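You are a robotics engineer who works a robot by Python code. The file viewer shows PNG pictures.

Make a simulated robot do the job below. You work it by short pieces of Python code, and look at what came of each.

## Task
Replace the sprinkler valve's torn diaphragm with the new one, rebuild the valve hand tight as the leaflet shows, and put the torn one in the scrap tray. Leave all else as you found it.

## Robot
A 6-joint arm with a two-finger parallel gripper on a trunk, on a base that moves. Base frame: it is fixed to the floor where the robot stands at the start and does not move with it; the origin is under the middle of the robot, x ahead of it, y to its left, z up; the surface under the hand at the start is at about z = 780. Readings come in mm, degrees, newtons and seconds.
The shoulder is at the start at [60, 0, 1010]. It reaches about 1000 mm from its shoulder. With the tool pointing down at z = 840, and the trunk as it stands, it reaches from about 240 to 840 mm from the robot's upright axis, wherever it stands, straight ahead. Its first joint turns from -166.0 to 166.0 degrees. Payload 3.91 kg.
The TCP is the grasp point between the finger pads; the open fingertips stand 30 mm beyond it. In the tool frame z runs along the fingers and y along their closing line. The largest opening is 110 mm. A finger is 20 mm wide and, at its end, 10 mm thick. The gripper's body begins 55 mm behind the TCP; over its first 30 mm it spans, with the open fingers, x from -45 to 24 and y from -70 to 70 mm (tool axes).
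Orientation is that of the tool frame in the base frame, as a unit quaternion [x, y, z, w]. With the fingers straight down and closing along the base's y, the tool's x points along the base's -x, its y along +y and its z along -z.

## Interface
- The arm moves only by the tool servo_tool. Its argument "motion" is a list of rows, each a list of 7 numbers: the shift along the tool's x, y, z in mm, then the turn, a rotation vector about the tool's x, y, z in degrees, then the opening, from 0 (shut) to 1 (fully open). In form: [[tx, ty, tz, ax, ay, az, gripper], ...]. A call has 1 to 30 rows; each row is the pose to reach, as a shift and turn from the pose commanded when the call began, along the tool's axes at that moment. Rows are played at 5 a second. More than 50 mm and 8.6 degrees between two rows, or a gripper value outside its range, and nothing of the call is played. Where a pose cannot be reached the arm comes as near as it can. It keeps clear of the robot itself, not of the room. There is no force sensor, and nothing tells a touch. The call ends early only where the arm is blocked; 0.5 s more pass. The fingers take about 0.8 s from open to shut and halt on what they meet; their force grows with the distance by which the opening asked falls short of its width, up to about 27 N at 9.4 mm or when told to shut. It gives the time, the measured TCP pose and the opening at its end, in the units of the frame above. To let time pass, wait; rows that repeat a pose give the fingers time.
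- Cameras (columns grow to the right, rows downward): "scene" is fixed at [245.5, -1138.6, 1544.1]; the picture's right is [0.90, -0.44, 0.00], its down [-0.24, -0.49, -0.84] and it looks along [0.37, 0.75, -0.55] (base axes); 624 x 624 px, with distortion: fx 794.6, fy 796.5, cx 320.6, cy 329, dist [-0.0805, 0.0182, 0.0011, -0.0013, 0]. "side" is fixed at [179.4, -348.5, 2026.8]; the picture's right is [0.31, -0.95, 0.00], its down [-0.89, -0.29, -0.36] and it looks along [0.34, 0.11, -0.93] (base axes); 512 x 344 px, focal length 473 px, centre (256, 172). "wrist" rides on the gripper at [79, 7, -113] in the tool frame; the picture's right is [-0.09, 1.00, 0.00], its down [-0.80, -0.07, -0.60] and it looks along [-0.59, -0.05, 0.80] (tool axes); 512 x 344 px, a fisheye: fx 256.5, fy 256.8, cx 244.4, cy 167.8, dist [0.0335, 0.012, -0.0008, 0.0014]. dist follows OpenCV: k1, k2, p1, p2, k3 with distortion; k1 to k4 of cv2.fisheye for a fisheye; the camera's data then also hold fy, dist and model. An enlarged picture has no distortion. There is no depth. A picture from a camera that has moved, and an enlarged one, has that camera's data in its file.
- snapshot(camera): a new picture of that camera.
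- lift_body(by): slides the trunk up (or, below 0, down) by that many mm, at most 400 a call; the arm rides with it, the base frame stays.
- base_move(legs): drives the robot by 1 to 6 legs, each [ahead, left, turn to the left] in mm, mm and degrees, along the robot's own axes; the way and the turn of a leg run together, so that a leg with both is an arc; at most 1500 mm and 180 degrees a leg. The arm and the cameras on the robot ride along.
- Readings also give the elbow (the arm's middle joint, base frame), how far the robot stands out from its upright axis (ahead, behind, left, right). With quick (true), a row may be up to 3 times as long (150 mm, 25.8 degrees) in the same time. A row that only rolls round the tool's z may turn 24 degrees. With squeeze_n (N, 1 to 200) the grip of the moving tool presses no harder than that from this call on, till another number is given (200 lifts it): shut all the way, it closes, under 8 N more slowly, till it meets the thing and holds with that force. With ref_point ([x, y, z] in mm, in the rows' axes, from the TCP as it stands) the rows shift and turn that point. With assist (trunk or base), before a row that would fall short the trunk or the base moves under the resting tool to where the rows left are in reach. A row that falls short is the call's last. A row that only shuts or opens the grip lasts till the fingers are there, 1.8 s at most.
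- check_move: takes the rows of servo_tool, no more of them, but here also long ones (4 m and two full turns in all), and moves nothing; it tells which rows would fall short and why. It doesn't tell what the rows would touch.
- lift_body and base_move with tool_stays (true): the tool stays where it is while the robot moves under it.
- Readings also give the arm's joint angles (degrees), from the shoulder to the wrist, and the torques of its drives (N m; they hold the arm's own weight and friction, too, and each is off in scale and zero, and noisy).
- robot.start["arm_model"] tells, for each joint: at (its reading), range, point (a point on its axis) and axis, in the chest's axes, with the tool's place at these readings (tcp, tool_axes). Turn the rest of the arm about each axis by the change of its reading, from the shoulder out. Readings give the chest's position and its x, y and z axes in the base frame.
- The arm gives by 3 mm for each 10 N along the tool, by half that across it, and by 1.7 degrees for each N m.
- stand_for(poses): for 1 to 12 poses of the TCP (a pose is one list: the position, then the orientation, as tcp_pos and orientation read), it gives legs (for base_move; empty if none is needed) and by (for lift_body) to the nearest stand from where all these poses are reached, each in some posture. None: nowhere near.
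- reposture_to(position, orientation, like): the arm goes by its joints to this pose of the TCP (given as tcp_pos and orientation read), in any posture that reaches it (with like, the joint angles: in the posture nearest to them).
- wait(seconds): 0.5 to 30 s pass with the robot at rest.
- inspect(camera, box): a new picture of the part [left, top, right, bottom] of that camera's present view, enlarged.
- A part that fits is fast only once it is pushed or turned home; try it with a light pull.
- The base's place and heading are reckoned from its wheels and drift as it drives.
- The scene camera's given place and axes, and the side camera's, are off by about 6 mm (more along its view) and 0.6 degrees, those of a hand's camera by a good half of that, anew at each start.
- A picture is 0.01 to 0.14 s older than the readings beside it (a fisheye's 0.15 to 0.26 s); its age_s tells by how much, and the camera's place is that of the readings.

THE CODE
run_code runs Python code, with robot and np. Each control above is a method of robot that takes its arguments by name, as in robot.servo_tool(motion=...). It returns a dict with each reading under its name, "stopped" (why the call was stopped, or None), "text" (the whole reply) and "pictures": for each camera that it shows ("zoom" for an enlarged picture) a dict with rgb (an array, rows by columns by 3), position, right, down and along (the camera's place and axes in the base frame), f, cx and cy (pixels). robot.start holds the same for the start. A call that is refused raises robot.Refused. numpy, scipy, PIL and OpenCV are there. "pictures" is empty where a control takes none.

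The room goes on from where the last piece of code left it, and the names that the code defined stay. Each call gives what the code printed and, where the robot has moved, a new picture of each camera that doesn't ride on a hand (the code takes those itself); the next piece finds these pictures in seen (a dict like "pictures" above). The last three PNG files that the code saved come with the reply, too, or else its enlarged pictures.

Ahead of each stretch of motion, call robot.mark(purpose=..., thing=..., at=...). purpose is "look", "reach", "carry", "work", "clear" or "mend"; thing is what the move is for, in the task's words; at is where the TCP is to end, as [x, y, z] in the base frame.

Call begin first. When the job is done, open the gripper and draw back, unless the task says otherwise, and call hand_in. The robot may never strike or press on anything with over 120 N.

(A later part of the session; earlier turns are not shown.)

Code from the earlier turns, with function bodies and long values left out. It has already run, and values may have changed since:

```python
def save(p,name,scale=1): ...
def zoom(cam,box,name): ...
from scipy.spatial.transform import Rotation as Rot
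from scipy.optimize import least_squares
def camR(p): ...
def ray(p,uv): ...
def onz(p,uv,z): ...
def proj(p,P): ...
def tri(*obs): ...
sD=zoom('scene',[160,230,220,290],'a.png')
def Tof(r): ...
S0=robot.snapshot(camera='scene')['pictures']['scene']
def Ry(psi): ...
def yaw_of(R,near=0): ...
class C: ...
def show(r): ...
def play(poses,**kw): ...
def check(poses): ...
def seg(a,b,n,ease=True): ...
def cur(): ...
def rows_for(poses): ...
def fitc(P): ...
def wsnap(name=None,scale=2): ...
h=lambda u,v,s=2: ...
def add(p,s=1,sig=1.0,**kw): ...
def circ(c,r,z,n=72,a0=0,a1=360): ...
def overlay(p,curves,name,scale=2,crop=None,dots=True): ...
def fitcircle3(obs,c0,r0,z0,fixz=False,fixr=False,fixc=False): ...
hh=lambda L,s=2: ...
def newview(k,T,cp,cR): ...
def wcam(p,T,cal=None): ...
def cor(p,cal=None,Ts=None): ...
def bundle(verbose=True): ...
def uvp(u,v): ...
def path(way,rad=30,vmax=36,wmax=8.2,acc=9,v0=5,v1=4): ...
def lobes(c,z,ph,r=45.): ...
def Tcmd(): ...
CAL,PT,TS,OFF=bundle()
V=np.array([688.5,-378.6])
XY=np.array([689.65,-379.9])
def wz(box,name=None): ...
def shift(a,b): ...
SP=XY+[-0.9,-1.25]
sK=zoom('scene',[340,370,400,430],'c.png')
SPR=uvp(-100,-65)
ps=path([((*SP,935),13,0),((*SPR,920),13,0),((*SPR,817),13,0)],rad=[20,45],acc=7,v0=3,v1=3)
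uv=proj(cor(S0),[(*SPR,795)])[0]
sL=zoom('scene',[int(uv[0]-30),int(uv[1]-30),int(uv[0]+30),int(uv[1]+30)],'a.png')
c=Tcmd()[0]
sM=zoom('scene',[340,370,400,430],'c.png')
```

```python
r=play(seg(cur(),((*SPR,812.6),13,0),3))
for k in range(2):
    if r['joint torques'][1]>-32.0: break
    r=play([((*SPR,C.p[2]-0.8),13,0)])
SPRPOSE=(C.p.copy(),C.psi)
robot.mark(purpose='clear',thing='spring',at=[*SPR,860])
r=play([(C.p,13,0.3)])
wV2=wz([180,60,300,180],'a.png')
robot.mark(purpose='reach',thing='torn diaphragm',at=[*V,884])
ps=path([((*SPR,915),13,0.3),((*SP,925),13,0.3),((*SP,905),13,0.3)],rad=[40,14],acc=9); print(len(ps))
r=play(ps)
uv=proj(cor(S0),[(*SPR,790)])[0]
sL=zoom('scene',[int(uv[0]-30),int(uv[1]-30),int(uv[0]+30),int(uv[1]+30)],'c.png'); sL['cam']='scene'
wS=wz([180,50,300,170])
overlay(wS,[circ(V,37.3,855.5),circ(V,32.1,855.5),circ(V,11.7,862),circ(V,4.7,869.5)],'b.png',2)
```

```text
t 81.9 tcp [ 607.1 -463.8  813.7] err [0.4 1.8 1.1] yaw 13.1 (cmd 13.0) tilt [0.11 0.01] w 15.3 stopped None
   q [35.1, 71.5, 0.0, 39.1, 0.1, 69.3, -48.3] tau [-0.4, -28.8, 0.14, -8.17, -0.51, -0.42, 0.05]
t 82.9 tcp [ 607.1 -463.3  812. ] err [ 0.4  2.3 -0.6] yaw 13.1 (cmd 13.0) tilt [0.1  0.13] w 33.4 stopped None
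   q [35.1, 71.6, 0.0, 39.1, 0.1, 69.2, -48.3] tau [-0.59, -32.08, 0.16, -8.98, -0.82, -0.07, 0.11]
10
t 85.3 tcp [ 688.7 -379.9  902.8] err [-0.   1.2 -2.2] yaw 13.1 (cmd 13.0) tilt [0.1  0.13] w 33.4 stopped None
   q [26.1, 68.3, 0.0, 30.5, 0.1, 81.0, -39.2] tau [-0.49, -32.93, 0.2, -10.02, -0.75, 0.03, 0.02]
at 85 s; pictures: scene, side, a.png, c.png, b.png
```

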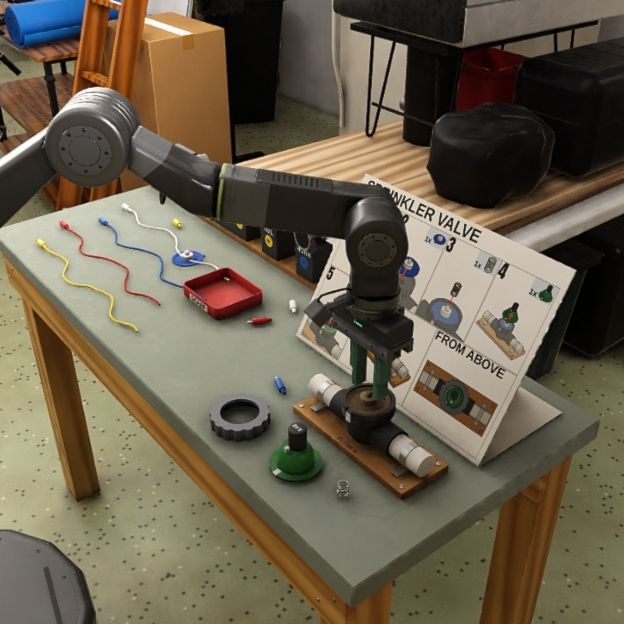

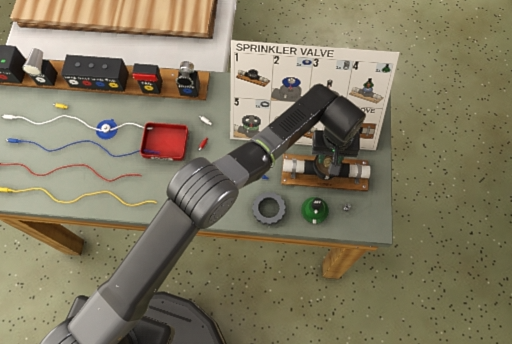

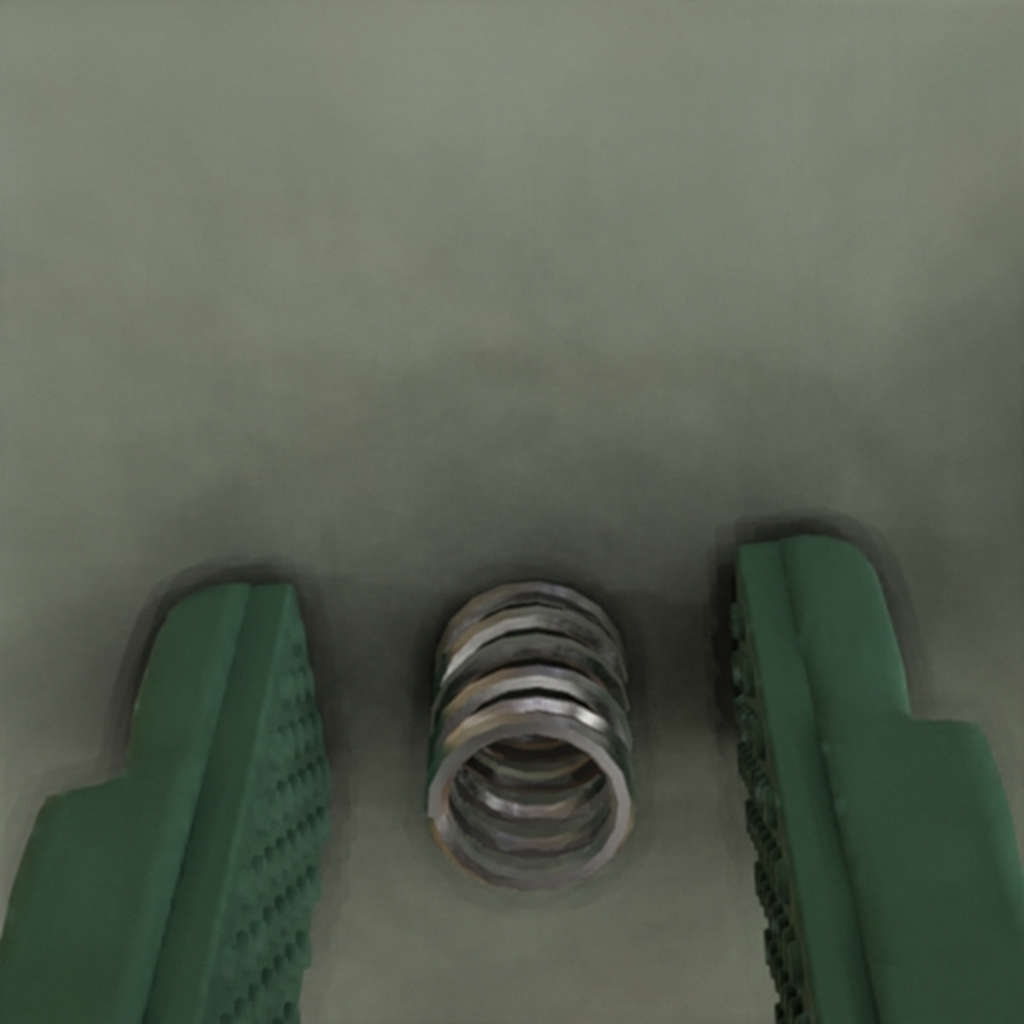

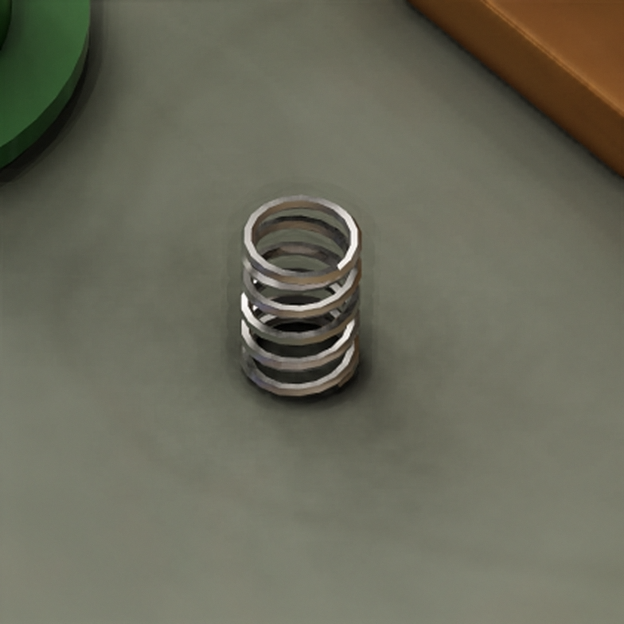

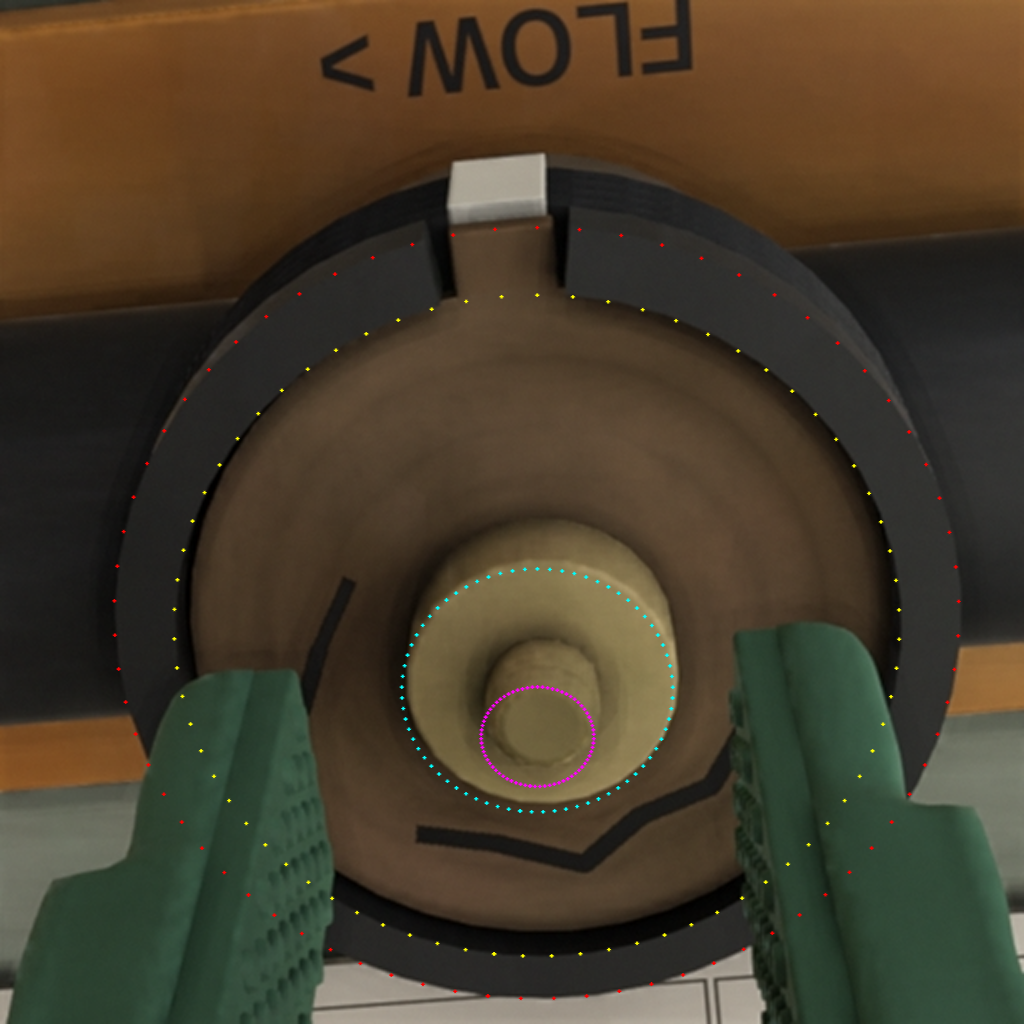

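```python
DP=SP+[0.25,1.3]
r=play(seg(cur(),((*DP,884.6),13,0.3),4)+[((*DP,884.6),13,0.0)],squeeze_n=18)
DIAPICK=(C.p.copy(),C.psi)
wOld=wz([180,60,300,180],'a.png')
sK=zoom('scene',[340,370,400,430],'c.png'); sK['cam']='scene'
dT=zoom('side',[85,105,195,179],'b.png'); dT['cam']='side'; save(dT,'b.png',2)
```

```text
t 87.3 tcp [ 687.6 -378.4  883.6] err [-1.4  1.4 -1. ] yaw 13.2 (cmd 13.0) tilt [-0.15  0.33] w 22.7 stopped None
   q [25.9, 69.4, 0.0, 31.5, 0.1, 79.1, -39.1] tau [-1.96, -32.26, -0.22, -8.91, -0.54, 0.55, 0.09]
at 87 s; pictures: scene, side, a.png, c.png, b.png
```

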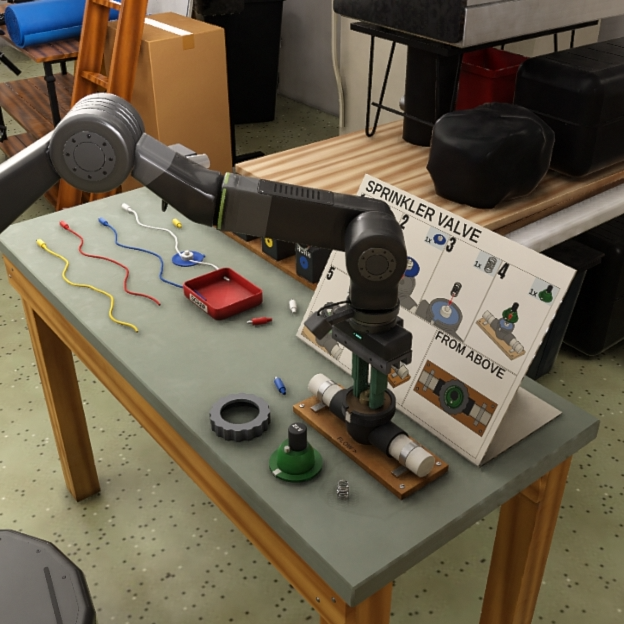

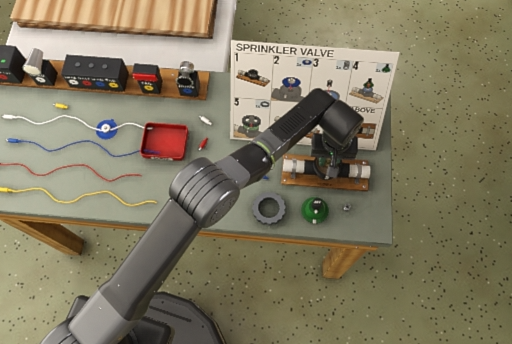

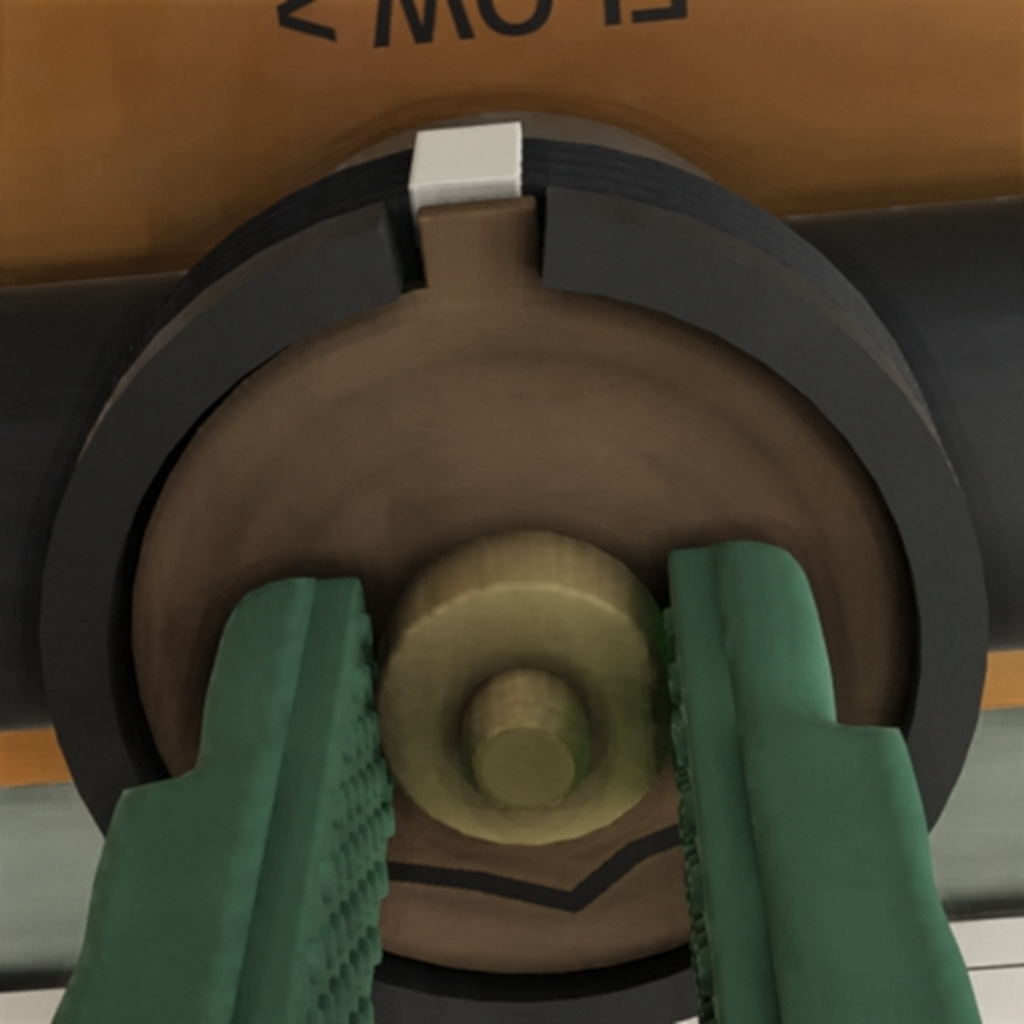

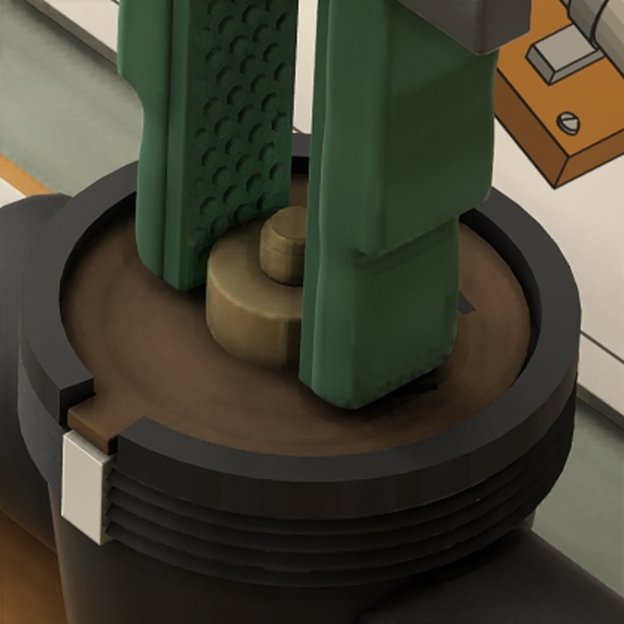

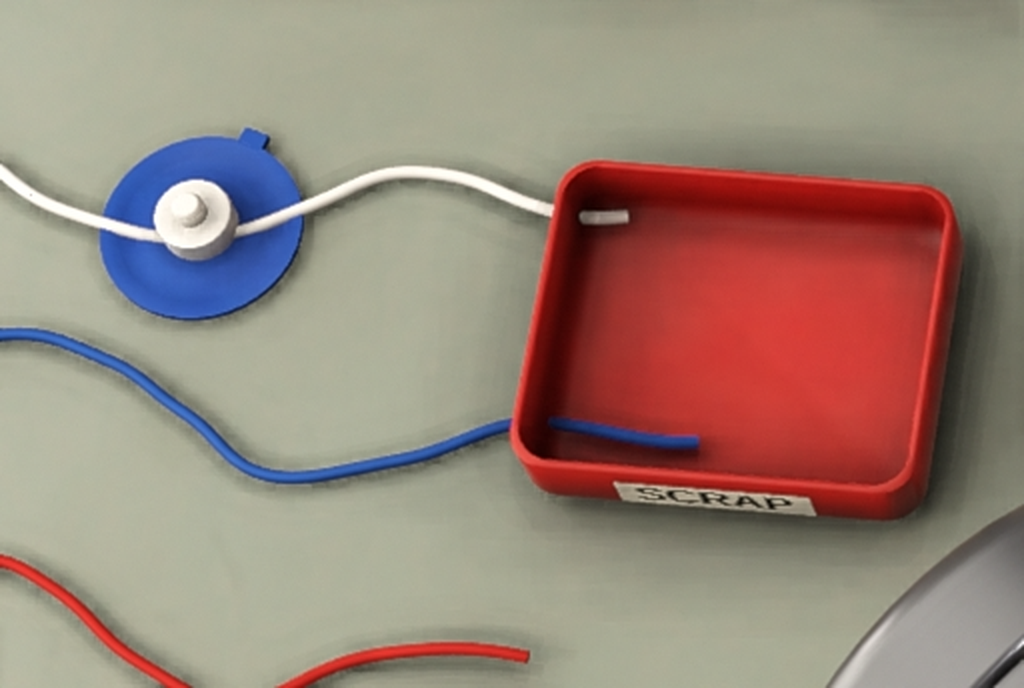

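```python
sT=zoom('scene',[150,210,310,350],'a.png'); sT['cam']='scene'
sX=zoom('scene',[140,130,350,300],'b.png'); sX['cam']='scene'; save(sX,'b.png',1.6)
dX=zoom('side',[30,45,220,173],'c.png'); dX['cam']='side'; save(dX,'c.png',2)
qs,qd=cor(sT),cor(dT)
for n,a,b in [('NL',(134,326),(519,452)),('FL',(302,266),(572,168)),('FR',(437,356),(949,195)),('NR',(265,425),(901,486))]:
    print(n,tri((qs,a),(qd,h(*b))))
print('stud',tri((cor(sD),(280,222)),(qd,h(188,205))))
print('tab',tri((cor(sD),(468,263)),(qd,h(257,133))))
print(fitcircle3([(dT,hh([(100,235),(303,215),(190,316),(215,136),(125,170),(270,282),(120,288)])),(sD,[(123,303),(280,370),(300,218),(170,246),(170,356),(420,329),(420,248)])],(621,257),31.4,781.5))
```

```text
NL (array([575.3, 128.9, 806.7]), [0.2, 0.2])
FL (array([669. , 151.2, 806.1]), [0.0, 0.0])
FR (array([694.5,  35.3, 809.4]), [0.4, 0.4])
NR (array([600.7,  14.5, 807.6]), [0.7, 0.7])
stud (array([622.8, 262.4, 800.5]), [0.1, 0.1])
tab (array([659. , 260.4, 784. ]), [0.3, 0.3])
(array([623.08, 264.12,  31.66, 784.01]), np.float64(0.5074768655041851))
at 87 s; pictures: a.png, b.png, c.png
```

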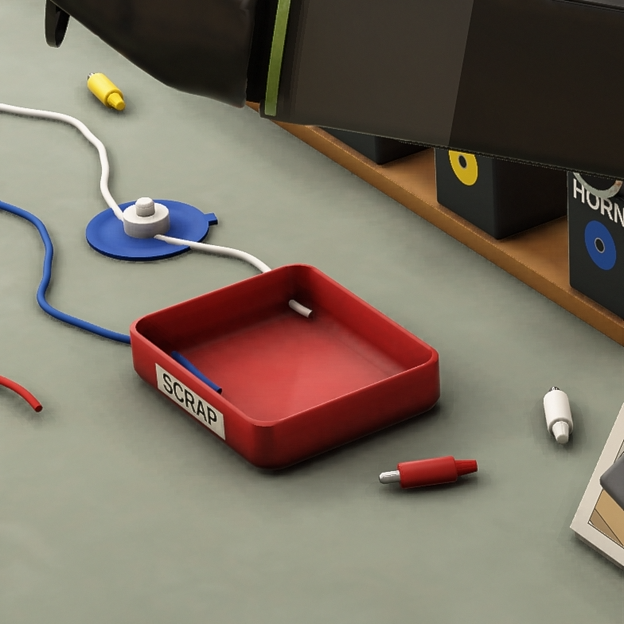

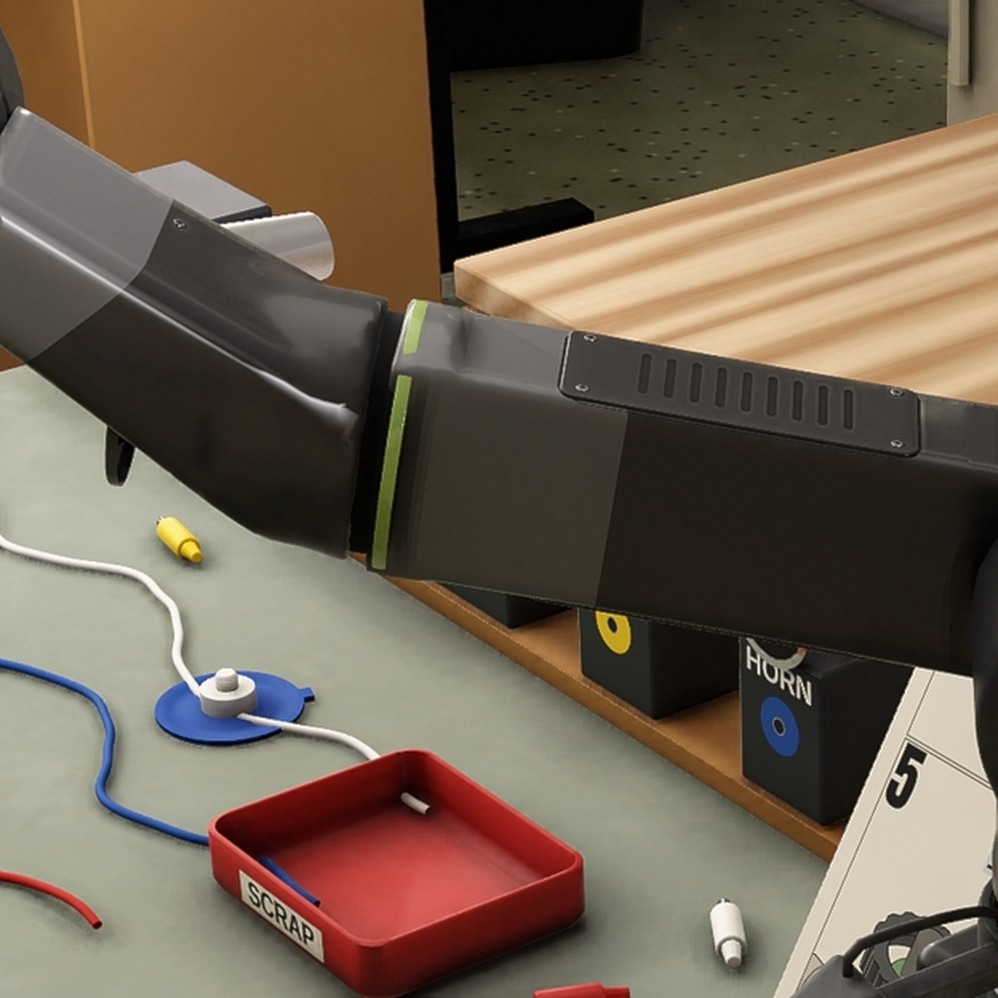

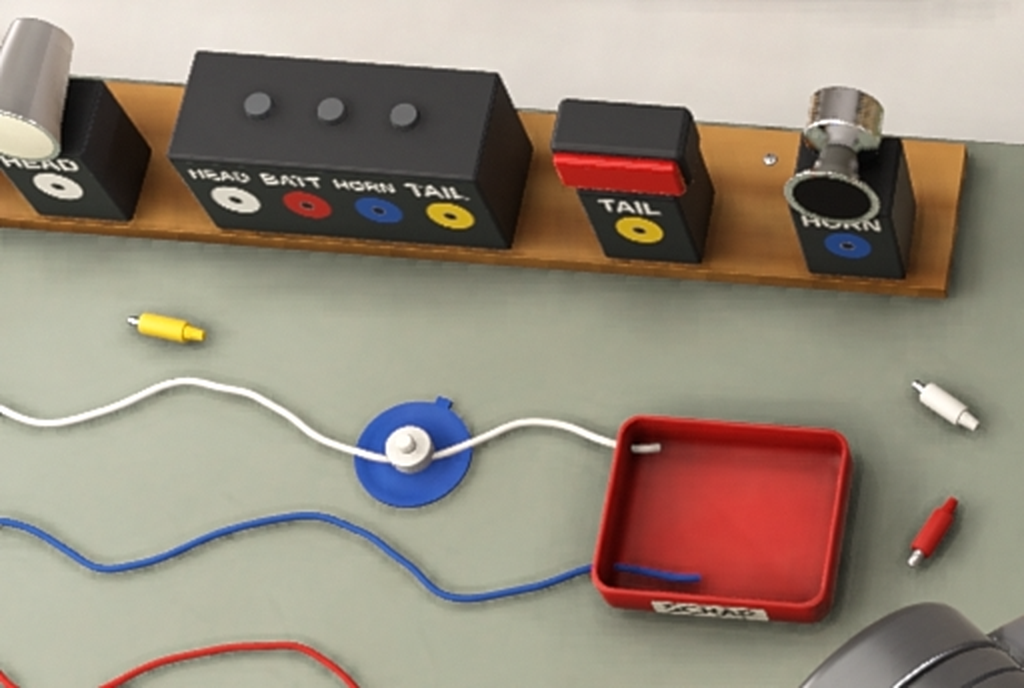

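```python
qx=cor(dX)
print('box front bottom',onz(qx,hh([(218,227),(511,249),(605,256),(700,262),(810,273),(903,277)]),790))
def height(botuv,topuv,z0=790):
    b=onz(qx,[h(*botuv)],z0); zs=np.arange(790,950); d=np.linalg.norm(proj(qx,np.c_[np.tile(b[:2],(len(zs),1)),zs])-h(*topuv),axis=1); return b,zs[d.argmin()]
print(height((511,249),(473,176)),height((218,227),(170,158)))
print('horn mouth',onz(qx,hh([(832,175),(832,222)]),885))
TR=np.array([635.,80.])-OFF[:2]; ND=np.array([622.9,263.0])-OFF[:2]
check([((*DP,930),13,0),((*TR,900),100,0),((*TR,816),110,0),((*ND,880),176,0.3),((*ND,811),176,0.3)])
```

```text
box front bottom [[716.55 424.35 790.  ]
 [754.06 261.56 790.  ]
 [766.06 209.65 790.  ]
 [778.79 157.6  790.  ]
 [791.08  96.55 790.  ]
 [804.58  46.31 790.  ]]
(array([754.06, 261.56, 790.  ]), np.int64(865)) (array([716.55, 424.35, 790.  ]), np.int64(860))
horn mouth [[802.07  72.65 885.  ]
 [775.66  62.41 885.  ]]
every row is in reach
at 87 s; pictures: scene, side
```

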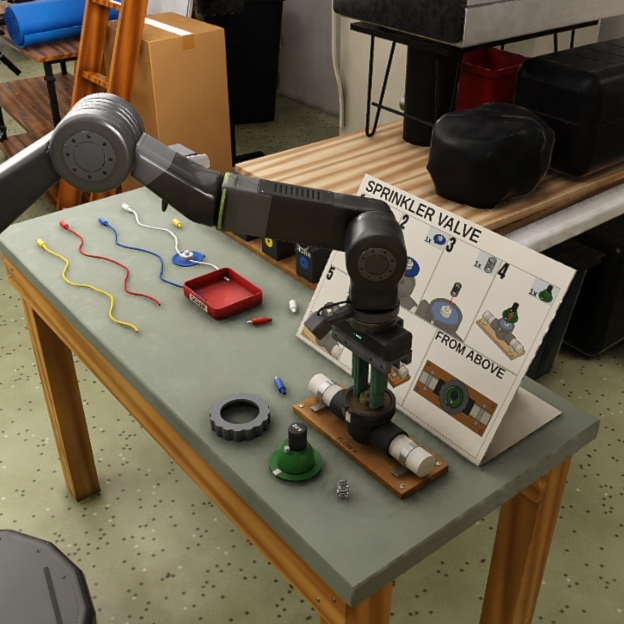

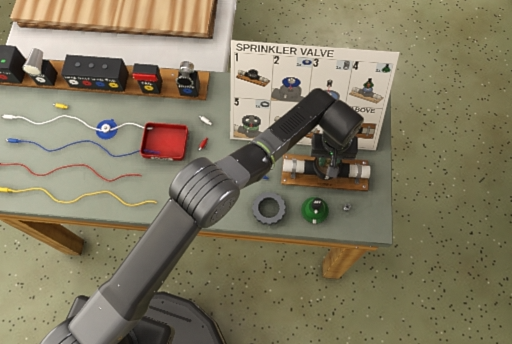

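```python
robot.mark(purpose='carry',thing='torn diaphragm',at=[635,80,816])
DP2=DP+[0.15,-0.8]
r=play([((*DP2,885.6),13,0),((*DP2,889),13,0),((*DP2,895),13,0)])
wOld2=wz([180,60,300,180],'a.png')
if r['joint torques'][1]>-35 and r['gripper_width']>21:
    ps=path([((*DP2,935),13,0),((*TR,900),113,0),((*TR,819.5),118,0)],rad=[25,35],acc=8); print(len(ps))
    r=play(ps)
sT=zoom('scene',[170,235,274,339],'b.png'); sT['cam']='scene'
sE=zoom('scene',[340,370,400,430],'c.png'); sE['cam']='scene'
```

```text
t 88.3 tcp [ 687.7 -378.2  895. ] err [-1.4  2.4  0. ] yaw 13.2 (cmd 13.0) tilt [-0.27  0.32] w 22.7 stopped None
   q [26.0, 68.7, 0.0, 31.0, 0.2, 80.4, -39.2] tau [-0.38, -32.39, -0.07, -9.91, -0.84, 0.16, 0.09]
20
t 93.2 tcp [636.1  81.4 821. ] err [-0.1  2.8  1.5] yaw 117.8 (cmd 118.0) tilt [0.14 0.45] w 22.7 stopped None
   q [-14.3, 55.8, 0.0, 73.1, 0.5, 50.8, -103.8] tau [-0.03, -26.56, 0.25, -7.7, -0.59, 0.08, 0.05]
at 93 s; pictures: scene, side, a.png, b.png, c.png
```

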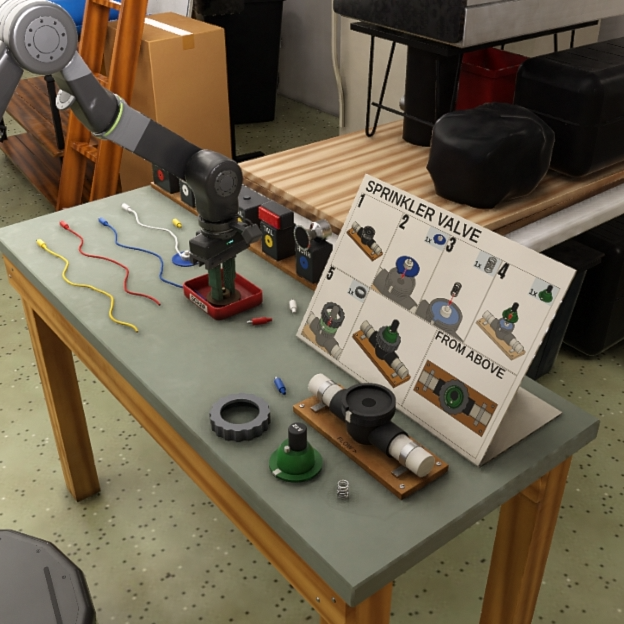

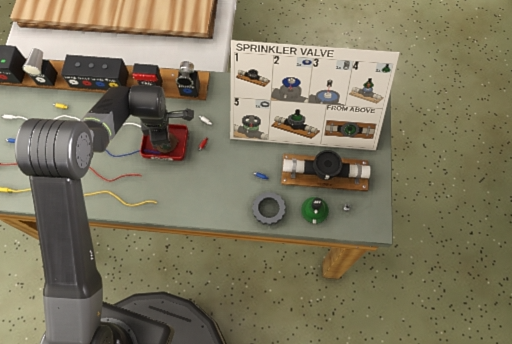

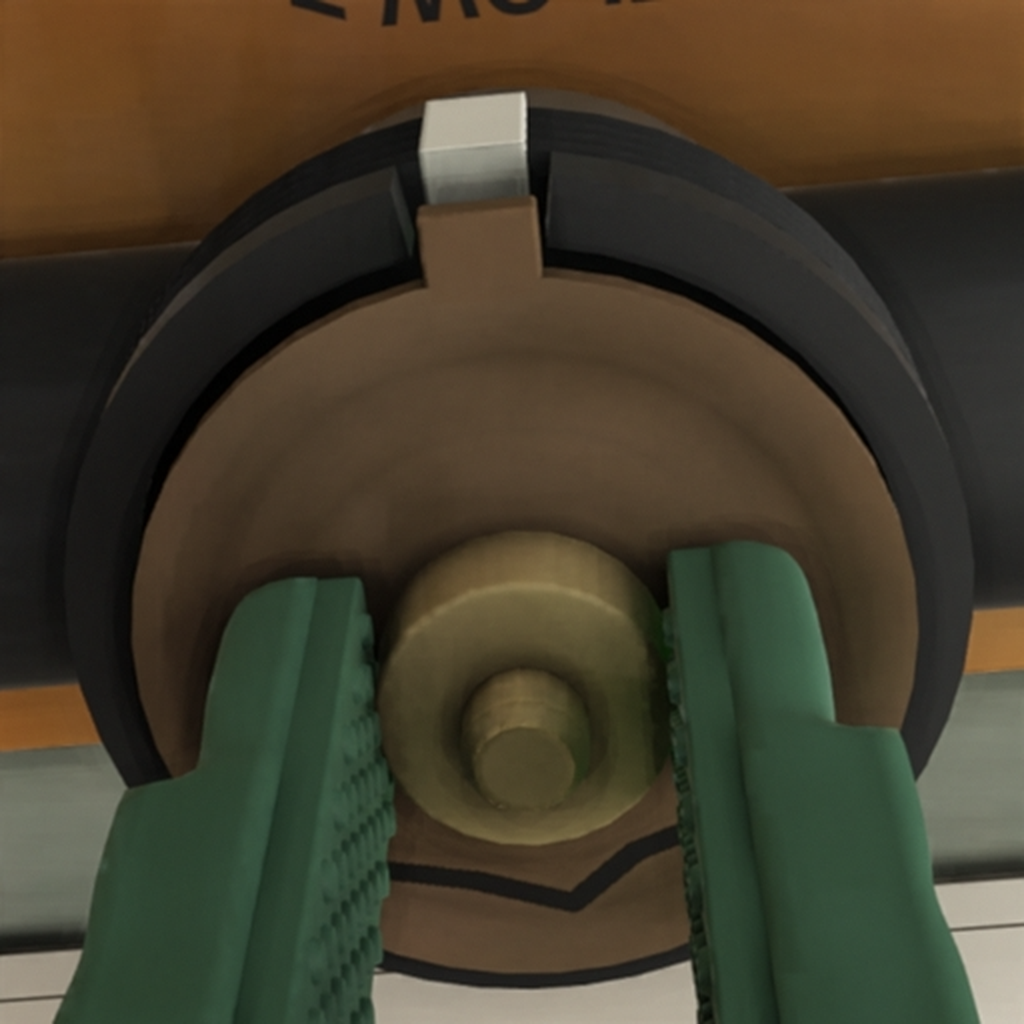

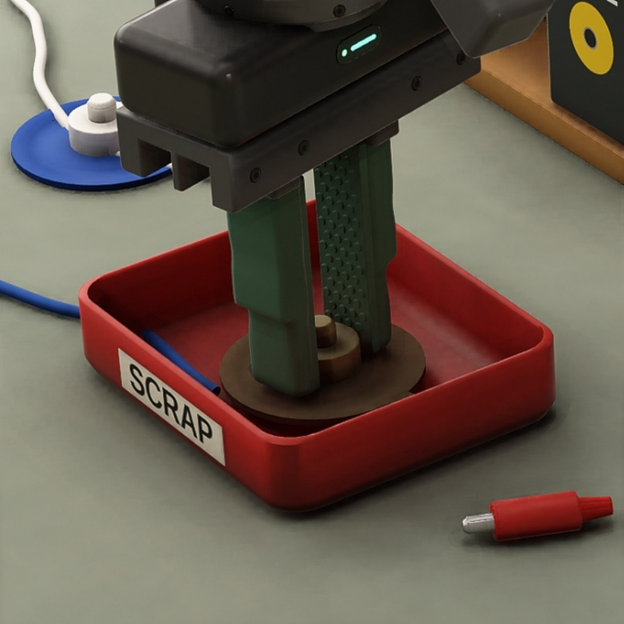

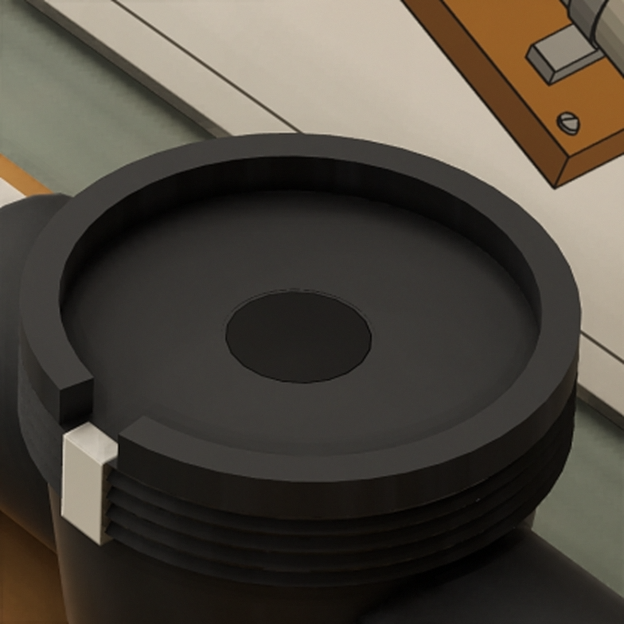

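```python
r=play(seg(cur(),((*TR,816.0),118,0),2))
for k in range(2):
    if r['joint torques'][1]>-25.8: break
    r=play([((*TR,C.p[2]-1.5),118,0)])
robot.mark(purpose='clear',thing='torn diaphragm',at=[635,80,870])
r=play([(C.p,118,0.34)])
robot.mark(purpose='reach',thing='new diaphragm',at=[623,263,811])
ps=path([((*TR,878),118,0.34),((*ND,872),174,0.34),((*ND,840),176,0.34)],rad=[28,22],acc=9); print(len(ps))
r=play(ps)
```

```text
t 93.9 tcp [635.6  81.1 817.5] err [-0.6  2.5  1.5] yaw 117.8 (cmd 118.0) tilt [0.08 0.35] w 22.7 stopped None
   q [-14.2, 56.2, 0.0, 73.0, 0.4, 50.6, -103.9] tau [-0.46, -25.62, 0.13, -6.76, -0.65, -0.03, 0.16]
t 94.6 tcp [638.   80.8 817.8] err [1.8 2.2 1.8] yaw 117.8 (cmd 118.0) tilt [0.02 0.26] w 37.7 stopped None
   q [-14.2, 56.3, 0.0, 72.9, 0.4, 50.6, -103.8] tau [-0.63, -26.23, -0.11, -7.41, -0.64, 0.02, 0.15]
12
t 97.5 tcp [623.4 263.1 843.3] err [-0.7  1.5  3.3] yaw 176.1 (cmd 176.0) tilt [0.01 0.34] w 37.6 stopped None
   q [-30.9, 57.9, 0.0, 64.0, 0.3, 57.9, -145.3] tau [-0.35, -28.67, 0.09, -7.5, -0.68, -0.09, 0.15]
at 97 s; pictures: scene, side
```

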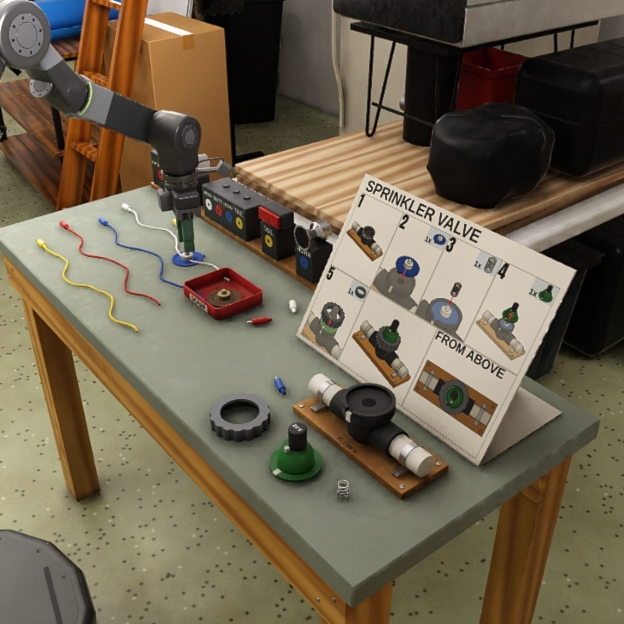

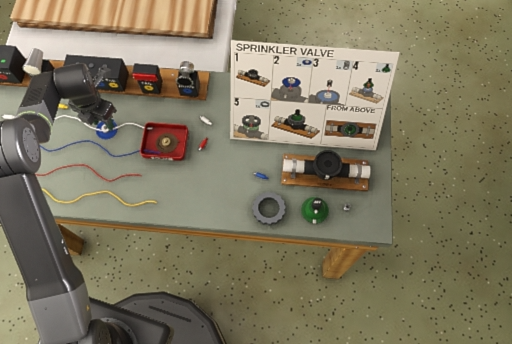

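```python
wN=wz([180,50,300,170])
c0=Tcmd()[0]
overlay(wN,[circ(c0,31.4,781.5),circ(c0,11.7,791.5)],'a.png',2)
sT=zoom('scene',[160,220,280,340],'b.png'); sT['cam']='scene'
```

```text
at 97 s; pictures: a.png, b.png
```

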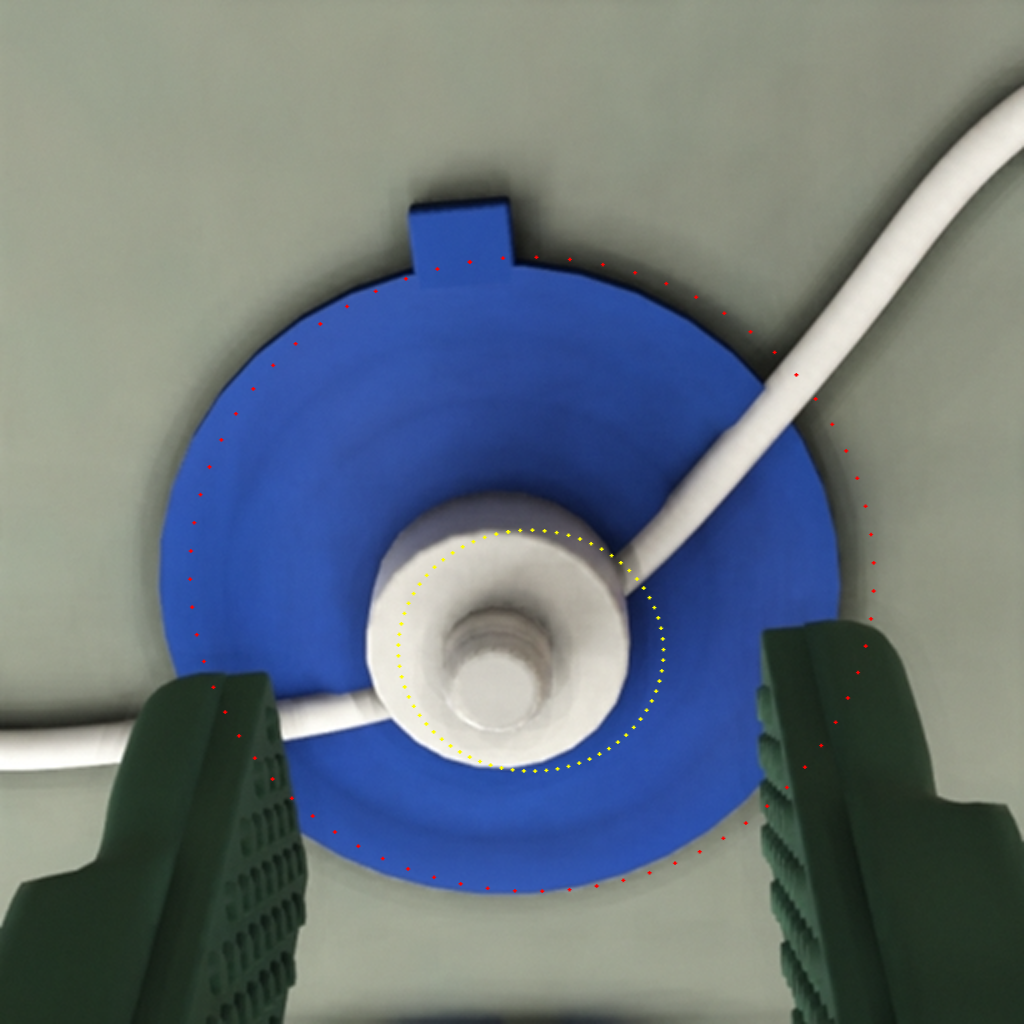

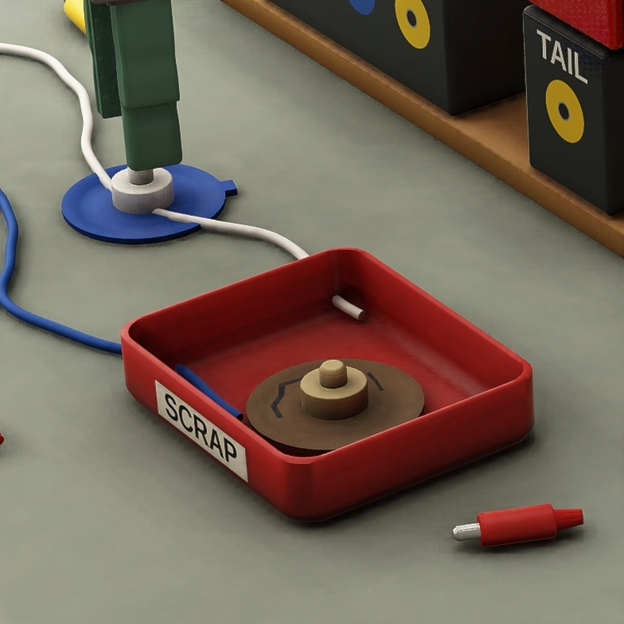

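```python
def tool(p):
    q=dict(p); q.pop('v',None); q['Tt']=(np.zeros(3),Ry(0)); return q   # hand frame laid out like the base: x = -tool x, y = tool y, z up from the TCP
def dia_fit(p,disc,hub,tab,z0):
    q=cor(tool(p))
    def res(x):
        a=onz(q,hh(disc),x[2]); b=onz(q,hh(hub),x[2]+10)
        return np.r_[np.hypot(a[:,0]-x[0],a[:,1]-x[1])-31.4,np.hypot(b[:,0]-x[0],b[:,1]-x[1])-11.7]
    s=least_squares(res,[0,0,z0]); T=onz(q,hh(tab),s.x[2]); m=T.mean(0)[:2]-s.x[:2]
    print('centre',s.x,'rms %.2f'%np.sqrt(np.mean(s.fun**2)),'tab angle %.2f r %.1f w %.1f'%(np.degrees(np.arctan2(-m[1],-m[0])),np.hypot(*m),np.linalg.norm(T[0]-T[1]))); return s.x,np.degrees(np.arctan2(-m[1],-m[0]))
xo,ao=dia_fit(wOld2,[(132,630),(919,640),(530,974),(385,951),(690,943),(300,325),(700,299),(190,432),(858,440)],[(380,700),(525,583),(530,844),(430,620),(620,615),(430,803),(630,800)],[(418,207),(536,197)],-32)
xn,an=dia_fit(wN,[(160,580),(840,585),(510,894),(300,834),(760,792),(300,320),(640,294),(200,425),(810,450)],[(366,645),(630,645),(497,530),(497,768),(405,565),(590,563),(405,733),(592,730)],[(410,211),(509,204)],-59)
```

```text
centre [ -1.02   0.23 -29.89] rms 0.55 tab angle 0.05 r 36.1 w 8.2
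centre [  0.15  -2.61 -58.2 ] rms 0.29 tab angle -0.56 r 35.7 w 8.2
at 97 s; pictures: none, as the robot has not moved
```

```python
def hand2base(d,psi=None): return Rot.from_euler('z',C.psi if psi is None else psi,degrees=True).as_matrix()[:2,:2]@np.array(d[:2],float)
NP=ND+hand2base((1.0,-2.7))
r=play(seg(cur(),((*NP,813.5),175.4,0.3),5)+[((*NP,813.5),175.4,0.0)],squeeze_n=18)
wN2=wz([180,60,300,180],'a.png')
sN=zoom('scene',[160,222,220,282],'b.png'); sN['cam']='scene'
```

```text
t 100.0 tcp [625.1 267.  814.2] err [1.8 2.6 0.7] yaw 175.3 (cmd 175.4) tilt [0.13 0.34] w 22.6 stopped None
   q [-31.3, 60.3, 0.0, 64.3, 0.2, 55.0, -144.1] tau [-0.46, -28.92, 0.27, -7.31, -0.54, 0.0, 0.07]
at 100 s; pictures: scene, side, a.png, b.png
```

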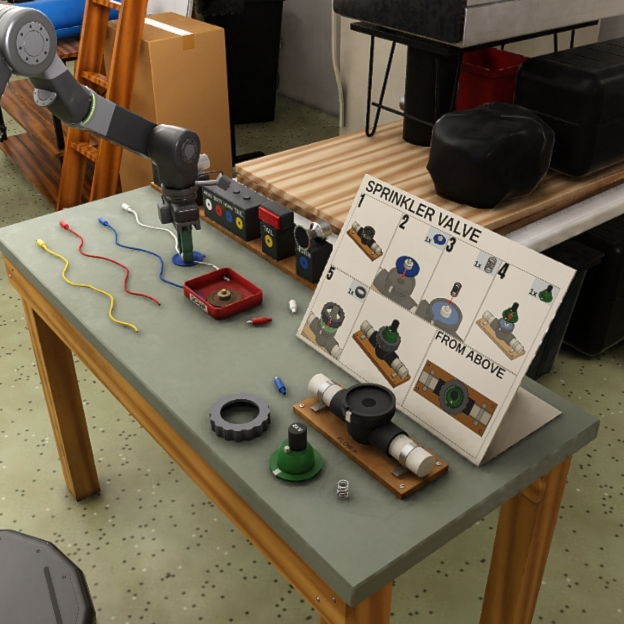

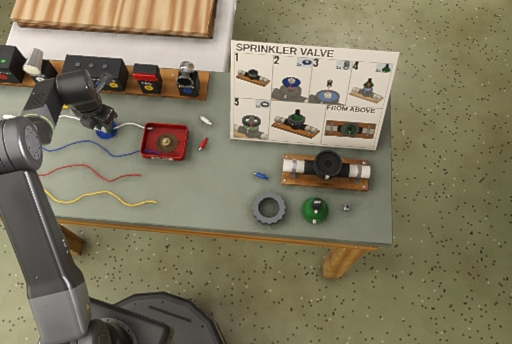

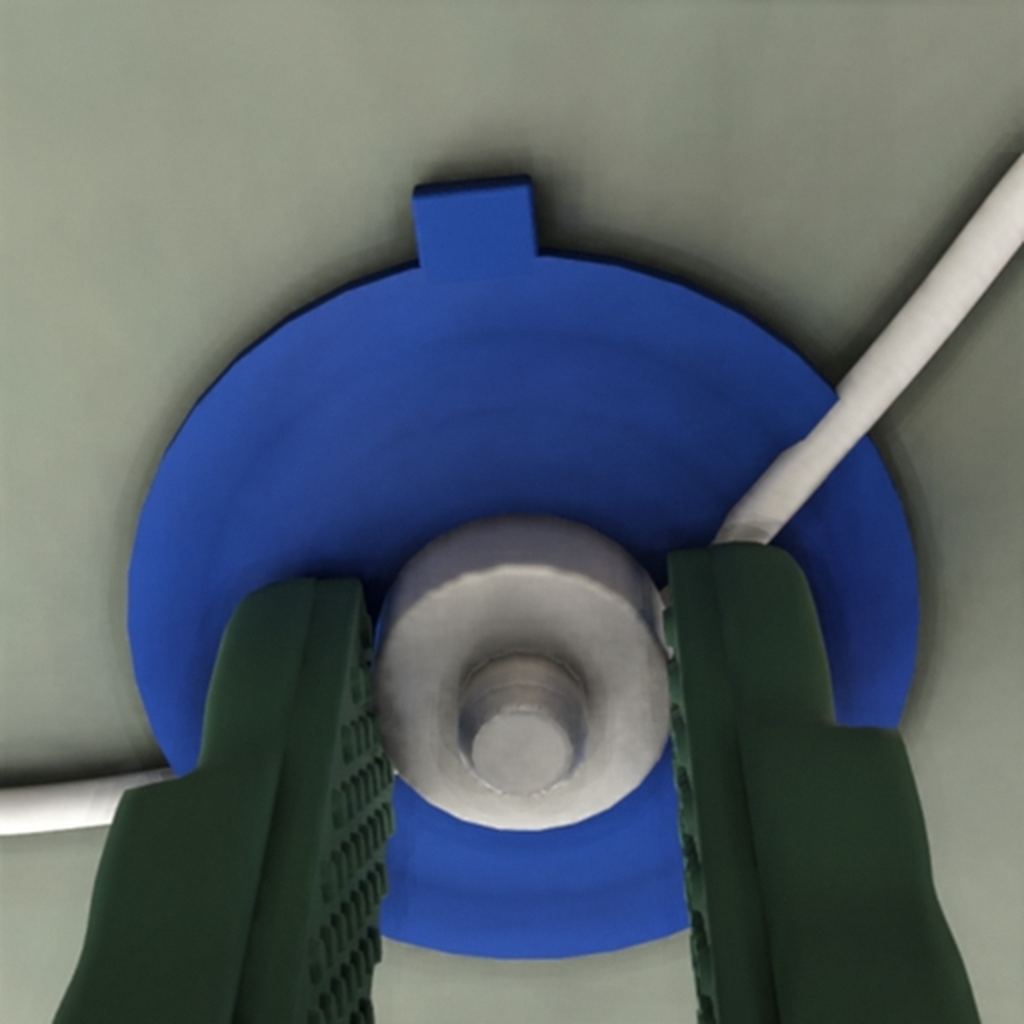

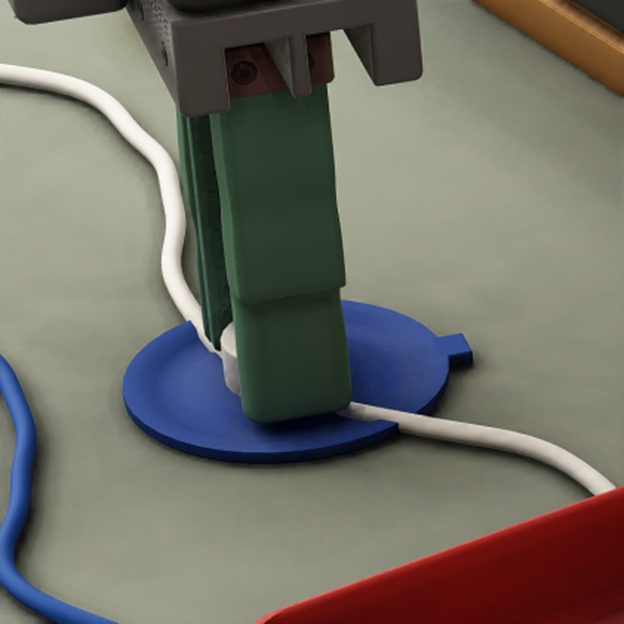

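```python
robot.mark(purpose='carry',thing='new diaphragm',at=[*V,884])
r=play(seg(cur(),((*NP,828),175.4,0.0),3))
sN=zoom('scene',[150,212,230,292],'b.png'); sN['cam']='scene'
wN3=wz([180,60,300,180],'a.png')
```

```text
t 100.9 tcp [622.7 265.6 828.2] err [-0.6  1.2  0.2] yaw 175.3 (cmd 175.4) tilt [0.13 0.34] w 22.6 stopped None
   q [-31.3, 59.0, 0.0, 64.2, 0.2, 56.4, -144.1] tau [-1.03, -28.21, 0.15, -8.04, -0.69, 0.03, 0.16]
at 101 s; pictures: scene, side, b.png, a.png
```

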